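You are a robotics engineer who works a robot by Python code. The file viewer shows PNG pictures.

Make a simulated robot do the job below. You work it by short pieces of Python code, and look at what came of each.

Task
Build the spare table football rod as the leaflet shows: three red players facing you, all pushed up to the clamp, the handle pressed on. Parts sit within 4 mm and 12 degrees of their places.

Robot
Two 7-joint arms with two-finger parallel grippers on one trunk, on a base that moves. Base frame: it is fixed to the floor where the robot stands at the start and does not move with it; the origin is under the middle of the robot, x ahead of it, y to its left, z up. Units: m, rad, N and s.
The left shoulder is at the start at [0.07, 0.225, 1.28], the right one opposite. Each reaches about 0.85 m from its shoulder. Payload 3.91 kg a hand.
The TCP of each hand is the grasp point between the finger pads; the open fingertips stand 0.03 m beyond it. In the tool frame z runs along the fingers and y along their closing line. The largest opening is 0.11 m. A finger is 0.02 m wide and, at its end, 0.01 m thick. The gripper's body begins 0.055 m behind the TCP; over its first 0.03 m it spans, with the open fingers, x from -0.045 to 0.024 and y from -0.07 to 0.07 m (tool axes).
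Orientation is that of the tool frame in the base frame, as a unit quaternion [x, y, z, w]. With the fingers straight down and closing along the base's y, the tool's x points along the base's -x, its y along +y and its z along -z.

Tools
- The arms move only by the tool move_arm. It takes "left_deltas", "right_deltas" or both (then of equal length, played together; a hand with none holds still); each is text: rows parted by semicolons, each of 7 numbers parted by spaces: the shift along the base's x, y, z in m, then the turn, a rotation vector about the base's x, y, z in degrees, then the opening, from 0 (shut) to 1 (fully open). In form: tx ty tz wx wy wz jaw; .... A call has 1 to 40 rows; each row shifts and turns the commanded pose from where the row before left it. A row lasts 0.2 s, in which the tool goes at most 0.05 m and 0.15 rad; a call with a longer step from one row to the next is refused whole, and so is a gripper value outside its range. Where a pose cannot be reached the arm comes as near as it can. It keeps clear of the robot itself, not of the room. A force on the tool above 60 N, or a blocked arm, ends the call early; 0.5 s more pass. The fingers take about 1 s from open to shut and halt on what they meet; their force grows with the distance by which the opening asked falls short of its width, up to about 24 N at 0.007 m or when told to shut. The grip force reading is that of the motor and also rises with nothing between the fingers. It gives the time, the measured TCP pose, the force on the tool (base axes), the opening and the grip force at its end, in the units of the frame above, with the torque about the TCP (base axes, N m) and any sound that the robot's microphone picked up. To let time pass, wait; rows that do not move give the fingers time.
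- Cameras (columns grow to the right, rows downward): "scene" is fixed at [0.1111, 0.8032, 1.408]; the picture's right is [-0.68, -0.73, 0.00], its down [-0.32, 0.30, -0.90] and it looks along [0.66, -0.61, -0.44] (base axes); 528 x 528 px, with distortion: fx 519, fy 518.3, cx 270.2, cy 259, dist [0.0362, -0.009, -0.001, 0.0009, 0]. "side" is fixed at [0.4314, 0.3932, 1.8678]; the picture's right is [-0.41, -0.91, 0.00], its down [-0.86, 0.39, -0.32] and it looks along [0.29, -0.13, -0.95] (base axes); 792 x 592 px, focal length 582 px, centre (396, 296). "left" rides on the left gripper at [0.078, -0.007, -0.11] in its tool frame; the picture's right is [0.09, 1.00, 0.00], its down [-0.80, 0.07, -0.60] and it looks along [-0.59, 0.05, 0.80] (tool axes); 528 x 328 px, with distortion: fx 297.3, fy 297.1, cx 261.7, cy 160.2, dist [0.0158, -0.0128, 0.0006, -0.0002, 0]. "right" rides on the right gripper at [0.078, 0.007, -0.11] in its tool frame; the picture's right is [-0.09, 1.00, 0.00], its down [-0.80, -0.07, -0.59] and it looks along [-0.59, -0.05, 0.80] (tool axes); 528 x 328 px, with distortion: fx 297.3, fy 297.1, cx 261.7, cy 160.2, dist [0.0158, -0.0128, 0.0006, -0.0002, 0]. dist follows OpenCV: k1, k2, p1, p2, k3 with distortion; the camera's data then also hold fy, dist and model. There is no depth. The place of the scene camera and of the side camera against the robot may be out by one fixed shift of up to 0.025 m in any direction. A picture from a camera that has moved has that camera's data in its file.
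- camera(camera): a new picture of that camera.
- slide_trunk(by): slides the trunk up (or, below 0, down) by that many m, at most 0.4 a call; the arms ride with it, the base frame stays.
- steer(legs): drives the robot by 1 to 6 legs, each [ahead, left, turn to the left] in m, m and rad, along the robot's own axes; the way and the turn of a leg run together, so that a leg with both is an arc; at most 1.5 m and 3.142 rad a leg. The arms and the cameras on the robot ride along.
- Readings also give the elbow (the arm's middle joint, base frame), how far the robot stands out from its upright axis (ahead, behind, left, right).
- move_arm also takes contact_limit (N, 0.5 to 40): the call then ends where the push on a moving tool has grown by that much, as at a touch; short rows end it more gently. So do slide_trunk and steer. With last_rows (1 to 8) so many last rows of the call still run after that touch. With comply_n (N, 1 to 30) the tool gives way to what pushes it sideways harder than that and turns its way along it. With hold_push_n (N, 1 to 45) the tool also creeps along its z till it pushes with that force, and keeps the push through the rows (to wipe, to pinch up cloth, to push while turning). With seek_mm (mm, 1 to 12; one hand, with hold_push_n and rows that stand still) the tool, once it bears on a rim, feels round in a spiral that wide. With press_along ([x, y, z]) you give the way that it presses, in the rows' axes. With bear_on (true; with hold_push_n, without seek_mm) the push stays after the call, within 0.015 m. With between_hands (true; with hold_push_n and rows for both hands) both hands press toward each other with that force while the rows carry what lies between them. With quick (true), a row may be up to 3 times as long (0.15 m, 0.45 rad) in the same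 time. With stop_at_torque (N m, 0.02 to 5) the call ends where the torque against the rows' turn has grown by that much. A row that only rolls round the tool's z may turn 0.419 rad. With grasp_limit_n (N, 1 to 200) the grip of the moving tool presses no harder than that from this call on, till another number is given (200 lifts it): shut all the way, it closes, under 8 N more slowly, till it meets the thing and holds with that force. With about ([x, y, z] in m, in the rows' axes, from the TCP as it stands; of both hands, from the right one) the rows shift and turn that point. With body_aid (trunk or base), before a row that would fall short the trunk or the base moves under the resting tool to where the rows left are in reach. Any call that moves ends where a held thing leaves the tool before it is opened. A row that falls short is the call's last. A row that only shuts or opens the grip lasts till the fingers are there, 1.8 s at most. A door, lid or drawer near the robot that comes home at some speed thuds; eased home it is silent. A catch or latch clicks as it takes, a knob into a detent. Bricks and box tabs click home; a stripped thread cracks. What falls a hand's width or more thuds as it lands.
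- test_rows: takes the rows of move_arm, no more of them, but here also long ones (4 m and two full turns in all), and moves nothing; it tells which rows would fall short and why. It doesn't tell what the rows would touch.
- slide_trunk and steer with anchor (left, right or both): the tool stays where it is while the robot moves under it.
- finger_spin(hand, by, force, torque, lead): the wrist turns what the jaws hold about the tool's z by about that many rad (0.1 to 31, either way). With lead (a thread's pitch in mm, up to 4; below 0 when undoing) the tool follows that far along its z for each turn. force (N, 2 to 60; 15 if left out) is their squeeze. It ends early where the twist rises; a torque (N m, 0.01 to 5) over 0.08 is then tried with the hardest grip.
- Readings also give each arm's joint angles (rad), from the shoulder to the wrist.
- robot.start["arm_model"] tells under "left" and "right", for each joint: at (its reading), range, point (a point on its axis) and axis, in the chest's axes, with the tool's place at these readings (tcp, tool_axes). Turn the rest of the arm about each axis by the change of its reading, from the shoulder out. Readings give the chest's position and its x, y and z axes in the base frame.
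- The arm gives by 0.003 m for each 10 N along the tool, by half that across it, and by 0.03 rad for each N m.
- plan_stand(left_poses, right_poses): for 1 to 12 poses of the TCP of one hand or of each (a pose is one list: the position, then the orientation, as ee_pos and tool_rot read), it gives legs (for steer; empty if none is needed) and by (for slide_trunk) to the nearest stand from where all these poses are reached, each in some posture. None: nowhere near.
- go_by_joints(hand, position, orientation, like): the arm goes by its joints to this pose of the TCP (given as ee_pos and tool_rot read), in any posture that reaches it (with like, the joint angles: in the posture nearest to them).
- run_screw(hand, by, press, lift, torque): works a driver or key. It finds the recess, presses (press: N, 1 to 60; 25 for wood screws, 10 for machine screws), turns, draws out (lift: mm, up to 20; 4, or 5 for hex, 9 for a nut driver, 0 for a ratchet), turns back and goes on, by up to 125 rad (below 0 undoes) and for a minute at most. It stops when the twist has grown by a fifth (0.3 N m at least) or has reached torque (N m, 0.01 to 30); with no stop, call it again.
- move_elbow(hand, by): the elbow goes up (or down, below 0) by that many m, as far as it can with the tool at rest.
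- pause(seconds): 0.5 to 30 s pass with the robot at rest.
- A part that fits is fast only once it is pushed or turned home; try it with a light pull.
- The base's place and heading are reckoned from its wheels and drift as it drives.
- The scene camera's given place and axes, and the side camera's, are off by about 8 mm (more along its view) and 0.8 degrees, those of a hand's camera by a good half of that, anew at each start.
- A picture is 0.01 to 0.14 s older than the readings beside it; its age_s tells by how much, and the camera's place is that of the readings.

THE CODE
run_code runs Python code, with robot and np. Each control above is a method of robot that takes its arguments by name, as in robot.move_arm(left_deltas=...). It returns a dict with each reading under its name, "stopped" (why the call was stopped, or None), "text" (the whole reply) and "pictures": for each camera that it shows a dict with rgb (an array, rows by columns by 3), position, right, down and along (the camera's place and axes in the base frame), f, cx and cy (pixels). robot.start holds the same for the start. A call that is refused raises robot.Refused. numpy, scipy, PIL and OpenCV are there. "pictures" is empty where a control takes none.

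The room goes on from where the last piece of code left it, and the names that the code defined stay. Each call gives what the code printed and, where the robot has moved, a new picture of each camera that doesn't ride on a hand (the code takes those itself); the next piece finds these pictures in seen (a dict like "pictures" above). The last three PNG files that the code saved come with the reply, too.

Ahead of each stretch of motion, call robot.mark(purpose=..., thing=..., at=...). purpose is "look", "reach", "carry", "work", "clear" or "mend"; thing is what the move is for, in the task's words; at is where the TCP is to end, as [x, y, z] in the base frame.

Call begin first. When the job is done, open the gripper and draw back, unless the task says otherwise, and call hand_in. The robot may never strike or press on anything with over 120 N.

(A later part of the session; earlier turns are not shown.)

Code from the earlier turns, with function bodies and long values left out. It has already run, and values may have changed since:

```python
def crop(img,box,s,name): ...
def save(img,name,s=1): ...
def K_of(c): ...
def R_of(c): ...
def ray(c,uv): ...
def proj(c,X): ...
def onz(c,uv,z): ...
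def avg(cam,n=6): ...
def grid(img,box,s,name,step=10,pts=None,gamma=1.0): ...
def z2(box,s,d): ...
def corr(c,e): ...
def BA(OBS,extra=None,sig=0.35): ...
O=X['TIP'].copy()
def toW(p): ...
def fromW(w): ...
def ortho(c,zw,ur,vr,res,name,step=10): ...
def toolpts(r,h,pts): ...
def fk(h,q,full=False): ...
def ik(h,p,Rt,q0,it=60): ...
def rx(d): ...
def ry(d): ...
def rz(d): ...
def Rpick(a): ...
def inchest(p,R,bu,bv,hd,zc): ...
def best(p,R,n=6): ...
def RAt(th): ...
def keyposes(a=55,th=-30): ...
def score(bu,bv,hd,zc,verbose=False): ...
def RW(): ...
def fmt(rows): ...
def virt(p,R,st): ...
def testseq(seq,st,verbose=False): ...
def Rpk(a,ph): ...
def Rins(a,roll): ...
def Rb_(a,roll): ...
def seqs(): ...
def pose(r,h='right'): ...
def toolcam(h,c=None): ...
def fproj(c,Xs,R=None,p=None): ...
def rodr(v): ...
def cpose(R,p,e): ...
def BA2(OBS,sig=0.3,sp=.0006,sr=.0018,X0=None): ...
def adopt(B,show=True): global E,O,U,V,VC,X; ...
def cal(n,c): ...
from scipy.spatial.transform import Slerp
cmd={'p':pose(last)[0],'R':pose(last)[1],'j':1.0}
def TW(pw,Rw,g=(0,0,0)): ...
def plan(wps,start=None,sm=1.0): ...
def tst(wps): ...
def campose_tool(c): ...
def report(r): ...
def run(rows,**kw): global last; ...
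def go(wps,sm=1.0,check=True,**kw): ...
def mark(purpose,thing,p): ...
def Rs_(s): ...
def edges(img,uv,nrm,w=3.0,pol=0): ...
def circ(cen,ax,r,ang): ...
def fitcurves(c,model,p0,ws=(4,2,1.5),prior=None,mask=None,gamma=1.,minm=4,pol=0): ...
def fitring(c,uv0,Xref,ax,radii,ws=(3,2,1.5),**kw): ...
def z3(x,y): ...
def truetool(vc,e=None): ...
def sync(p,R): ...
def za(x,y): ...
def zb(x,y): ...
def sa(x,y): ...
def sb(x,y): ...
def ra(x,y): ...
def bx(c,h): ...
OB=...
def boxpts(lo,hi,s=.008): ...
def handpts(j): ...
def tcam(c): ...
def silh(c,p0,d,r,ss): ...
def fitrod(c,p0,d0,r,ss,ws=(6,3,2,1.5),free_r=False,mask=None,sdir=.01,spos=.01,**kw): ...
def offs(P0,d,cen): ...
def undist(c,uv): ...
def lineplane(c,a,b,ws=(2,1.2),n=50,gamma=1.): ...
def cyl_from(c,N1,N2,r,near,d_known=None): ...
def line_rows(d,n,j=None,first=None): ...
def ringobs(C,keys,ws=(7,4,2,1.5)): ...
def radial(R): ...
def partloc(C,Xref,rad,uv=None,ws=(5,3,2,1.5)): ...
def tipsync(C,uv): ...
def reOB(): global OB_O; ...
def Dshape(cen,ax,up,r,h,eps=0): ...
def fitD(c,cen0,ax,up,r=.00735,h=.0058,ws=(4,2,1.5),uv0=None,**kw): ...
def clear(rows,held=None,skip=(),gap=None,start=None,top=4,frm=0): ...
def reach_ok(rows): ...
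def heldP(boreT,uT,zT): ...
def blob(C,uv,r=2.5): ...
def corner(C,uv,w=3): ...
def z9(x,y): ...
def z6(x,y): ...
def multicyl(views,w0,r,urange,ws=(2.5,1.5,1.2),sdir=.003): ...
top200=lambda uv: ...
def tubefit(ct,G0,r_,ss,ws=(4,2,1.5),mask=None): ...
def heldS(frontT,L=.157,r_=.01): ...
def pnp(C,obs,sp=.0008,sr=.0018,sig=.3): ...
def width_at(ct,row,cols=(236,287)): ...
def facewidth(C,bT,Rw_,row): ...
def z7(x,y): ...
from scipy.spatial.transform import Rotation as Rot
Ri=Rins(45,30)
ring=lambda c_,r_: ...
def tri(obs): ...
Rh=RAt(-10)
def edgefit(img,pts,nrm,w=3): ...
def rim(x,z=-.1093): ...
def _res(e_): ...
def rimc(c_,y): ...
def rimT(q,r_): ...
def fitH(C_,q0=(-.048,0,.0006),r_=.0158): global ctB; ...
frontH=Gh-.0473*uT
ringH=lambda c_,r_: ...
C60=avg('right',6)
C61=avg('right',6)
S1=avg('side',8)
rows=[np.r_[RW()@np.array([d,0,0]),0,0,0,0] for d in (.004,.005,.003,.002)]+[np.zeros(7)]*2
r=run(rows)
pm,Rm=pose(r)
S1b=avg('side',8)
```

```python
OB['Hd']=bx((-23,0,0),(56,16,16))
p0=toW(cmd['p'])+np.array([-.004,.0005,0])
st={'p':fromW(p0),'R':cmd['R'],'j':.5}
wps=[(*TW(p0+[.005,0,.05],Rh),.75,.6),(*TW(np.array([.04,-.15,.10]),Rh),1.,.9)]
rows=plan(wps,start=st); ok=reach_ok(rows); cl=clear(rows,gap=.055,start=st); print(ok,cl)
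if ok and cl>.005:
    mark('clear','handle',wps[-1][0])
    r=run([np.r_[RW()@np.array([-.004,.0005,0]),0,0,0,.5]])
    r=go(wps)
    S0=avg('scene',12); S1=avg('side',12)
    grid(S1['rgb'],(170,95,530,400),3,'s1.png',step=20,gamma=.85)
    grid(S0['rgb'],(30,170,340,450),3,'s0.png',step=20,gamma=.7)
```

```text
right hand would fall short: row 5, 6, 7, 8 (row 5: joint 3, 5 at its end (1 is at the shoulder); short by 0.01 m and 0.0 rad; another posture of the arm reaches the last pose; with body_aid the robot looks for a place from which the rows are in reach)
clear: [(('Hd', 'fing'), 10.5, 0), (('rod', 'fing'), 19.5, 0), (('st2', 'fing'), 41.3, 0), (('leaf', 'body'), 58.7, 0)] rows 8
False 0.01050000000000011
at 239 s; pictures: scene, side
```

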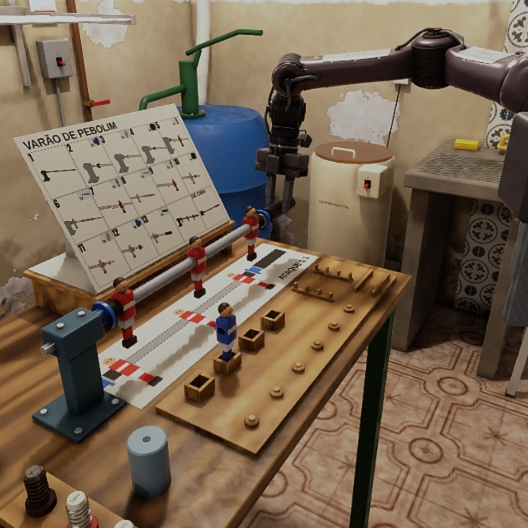

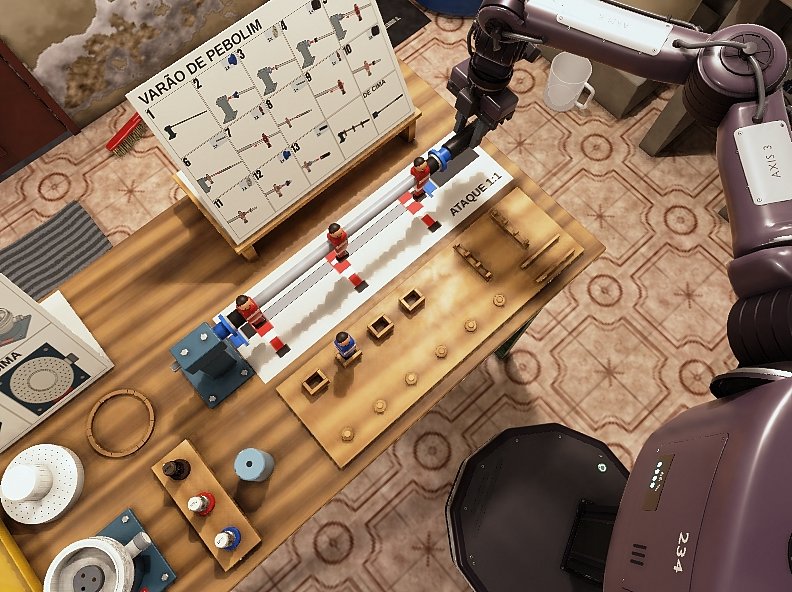

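```python
qs=Slerp([0,1],Rot.from_matrix([Rh,Ri]))
wps=[(*TW(p0+[.005,0,.045],qs(.04).as_matrix()),.75,.6),(*TW(np.array([.04,-.16,.075]),qs(.45).as_matrix()),1.,.9)]
rows=plan(wps,start=st); ok=reach_ok(rows); cl=clear(rows,gap=.055,start=st); print(ok,cl)
if ok and cl>.005:
    mark('clear','handle',wps[-1][0])
    r=run([np.r_[RW()@np.array([-.004,.0005,0]),0,0,0,.5]])
    r=go(wps)
    S0=avg('scene',12); S1=avg('side',12)
    grid(S1['rgb'],(170,95,530,400),3,'s1.png',step=20,gamma=.85)
    grid(S0['rgb'],(30,170,340,450),3,'s0.png',step=20,gamma=.7)
```

```text
clear: [(('Hd', 'fing'), 10.2, 1), (('rod', 'fing'), 19.4, 0), (('st2', 'fing'), 41.3, 0), (('leaf', 'body'), 58.8, 0)] rows 8
True 0.010208105559551088
t 239.7 stop None err [ 0.2 -1.1  0.2] [ 0.12 -0.18 -0.23] W [-25.9  -0.1  28.3] F [ 1.  -0.5 -0.5] T [-0.03  0.02  0.03] gap 0.0551 0.0 q [ 1.82  1.13 -2.01  1.09 -1.35  0.35  0.42]
    ["right joints allow a turn about the tool's z of: [2.618, -3.491]"]
t 241.7 stop None err [-2.2 -0.3  0.3] [ 0.32 -0.24 -0.25] W [  37.8 -160.3   75.3] F [-0.5 -0.6 -0.5] T [-0.02  0.01 -0.02] gap 0.109 0.0 q [ 1.89  2.16 -1.72  2.01 -1.22  0.2   0.15]
    ["right joints allow a turn about the tool's z of: [2.793, -3.316]"]
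at 242 s; pictures: scene, side, s1.png, s0.png
```

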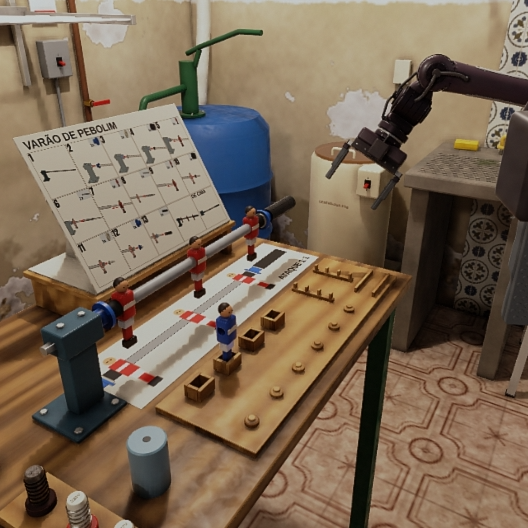

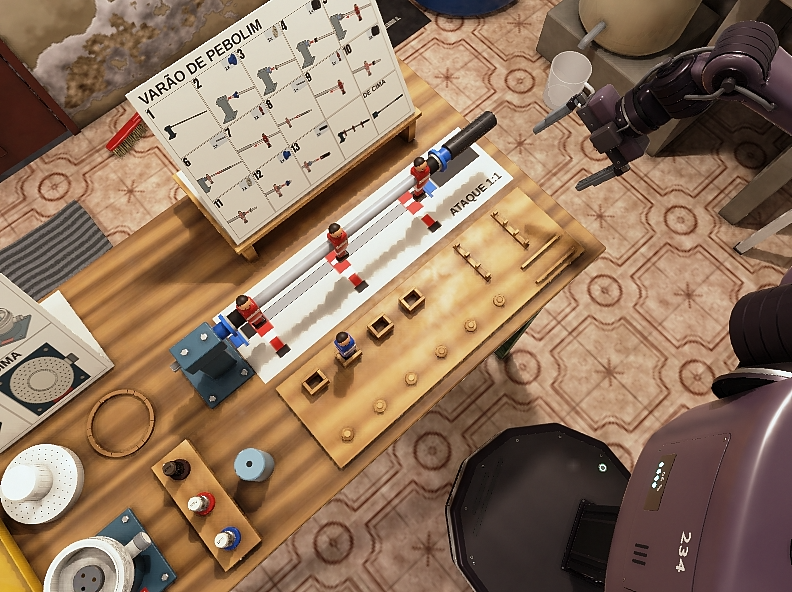

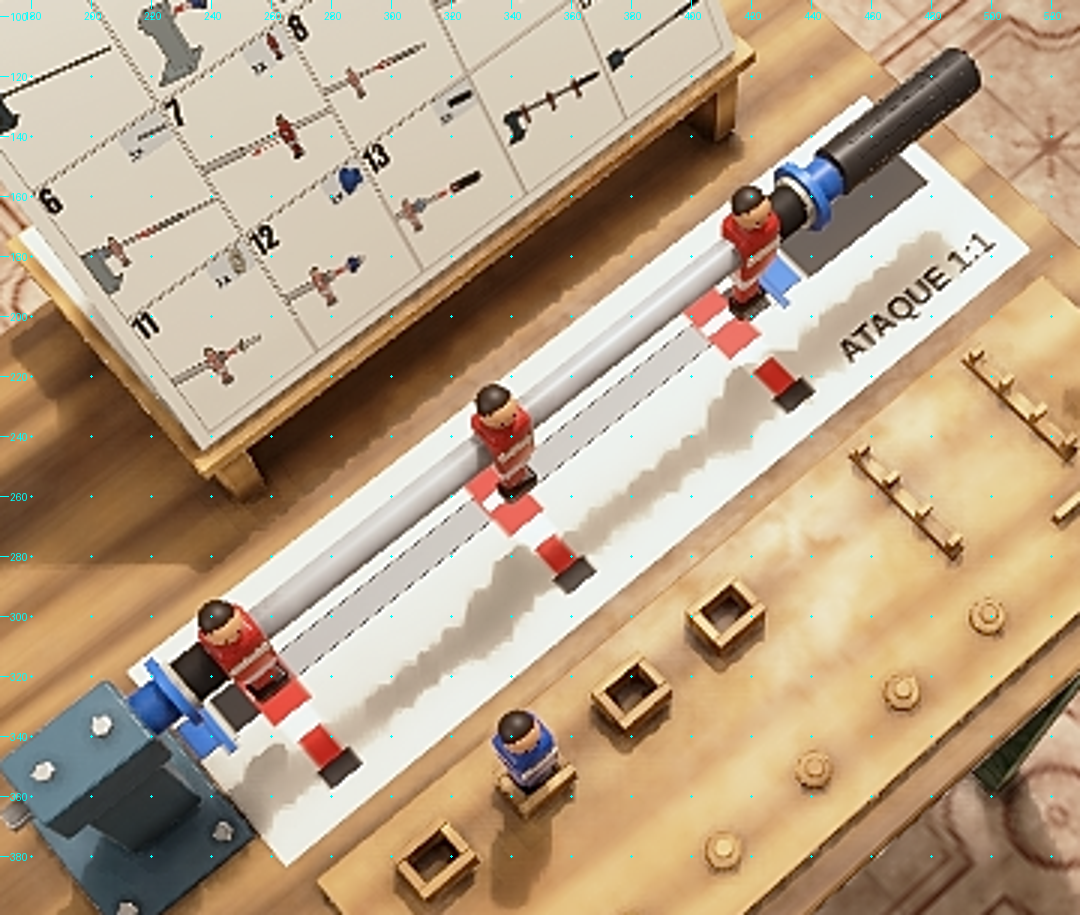

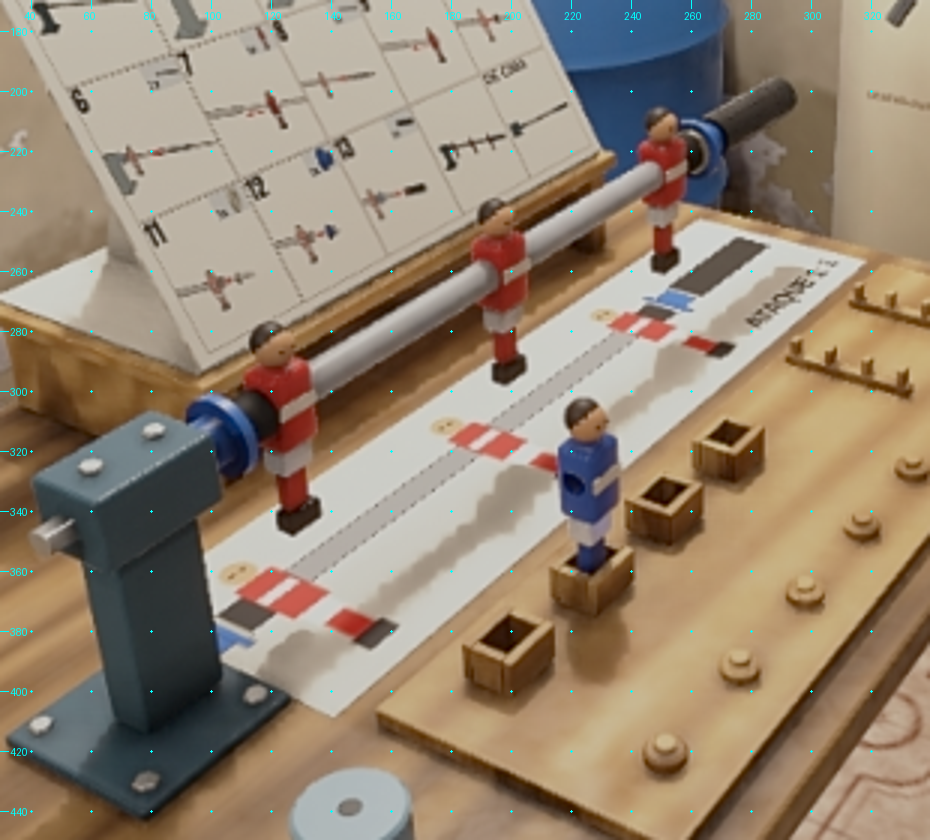

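```python
from PIL import Image
import cv2
def rect(c_,img,z,u0,u1,v0,v1,s=4):
    us_=np.arange(u0,u1,1/s); vs_=np.arange(v1,v0,-1/s)
    UU,VV=np.meshgrid(us_,vs_)
    Pw=np.c_[UU.ravel(),VV.ravel(),np.full(UU.size,z)]/1000
    uv=fproj(c_,O+Pw@RW().T).astype(np.float32)
    return cv2.remap(np.clip(img,0,255).astype(np.uint8),uv[:,0].reshape(UU.shape),uv[:,1].reshape(UU.shape),cv2.INTER_CUBIC)
rows_=[]
for (u0,u1) in ((-590,-460),(-390,-260),(-180,-50),(-60,70)):
    a=rect(VC[1],S1['rgb'],0,u0,u1,-30,30); b=rect(VC[1],S1['rgb'],-133,u0,u1,-30,30)
    im=np.vstack([a,b]).copy()
    for u_ in range(int(np.ceil(u0/10)*10),u1,10):
        x_=int((u_-u0)*4); cv2.line(im,(x_,232),(x_,248),(0,200,0),1)
        if u_%20==0: cv2.putText(im,str(u_),(x_-18,262),cv2.FONT_HERSHEY_SIMPLEX,.4,(0,120,0),1)
    rows_.append(im)
Image.fromarray(np.vstack([np.hstack(rows_[:2]),np.hstack(rows_[2:])])).save('cmp.png')
s0=robot.start['pictures']
Image.fromarray(np.hstack([s0['side']['rgb'],np.clip(S1['rgb'],0,255).astype(np.uint8)])).save('se.png')
Image.fromarray(np.hstack([s0['scene']['rgb'],np.clip(S0['rgb'],0,255).astype(np.uint8)])).save('se0.png')
```

```text
at 242 s; pictures: cmp.png, se.png, se0.png
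```

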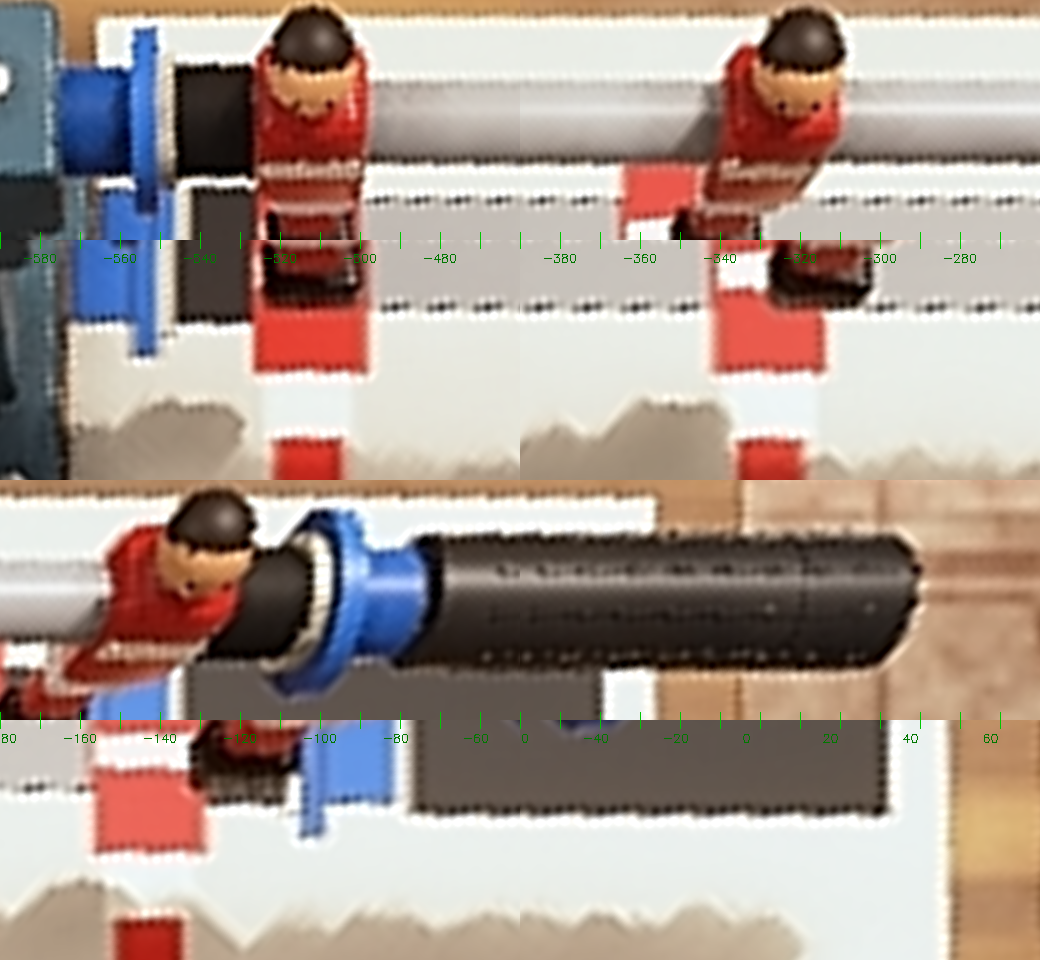

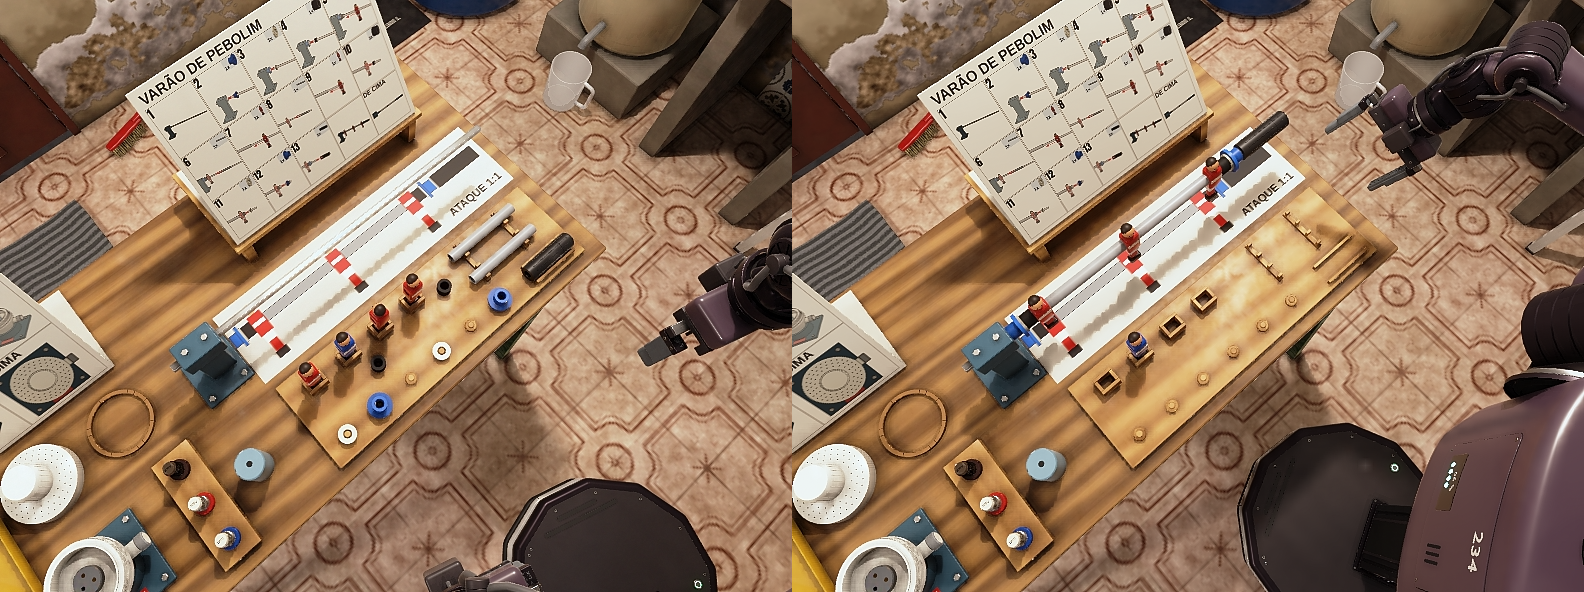

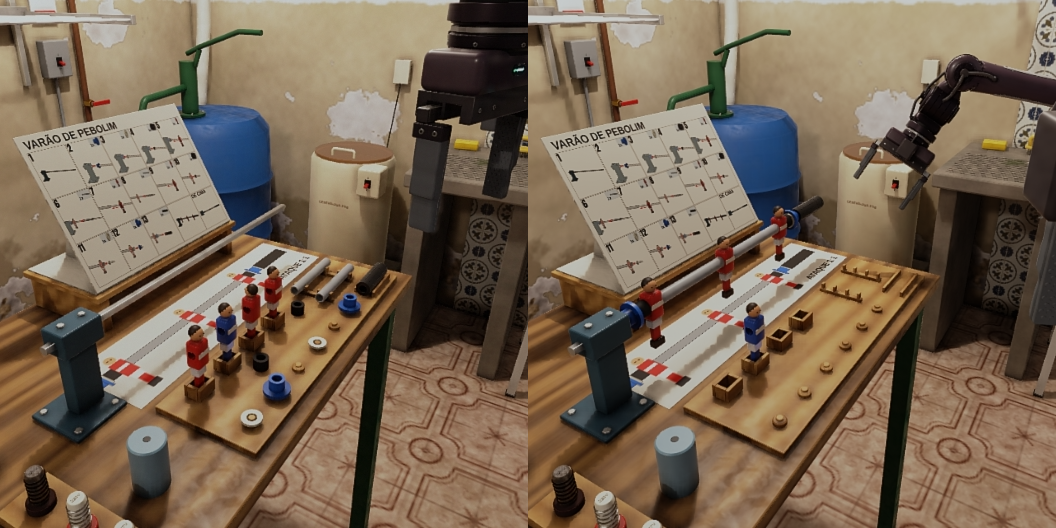

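Request:
hand_in()

```text
Handed in.
```

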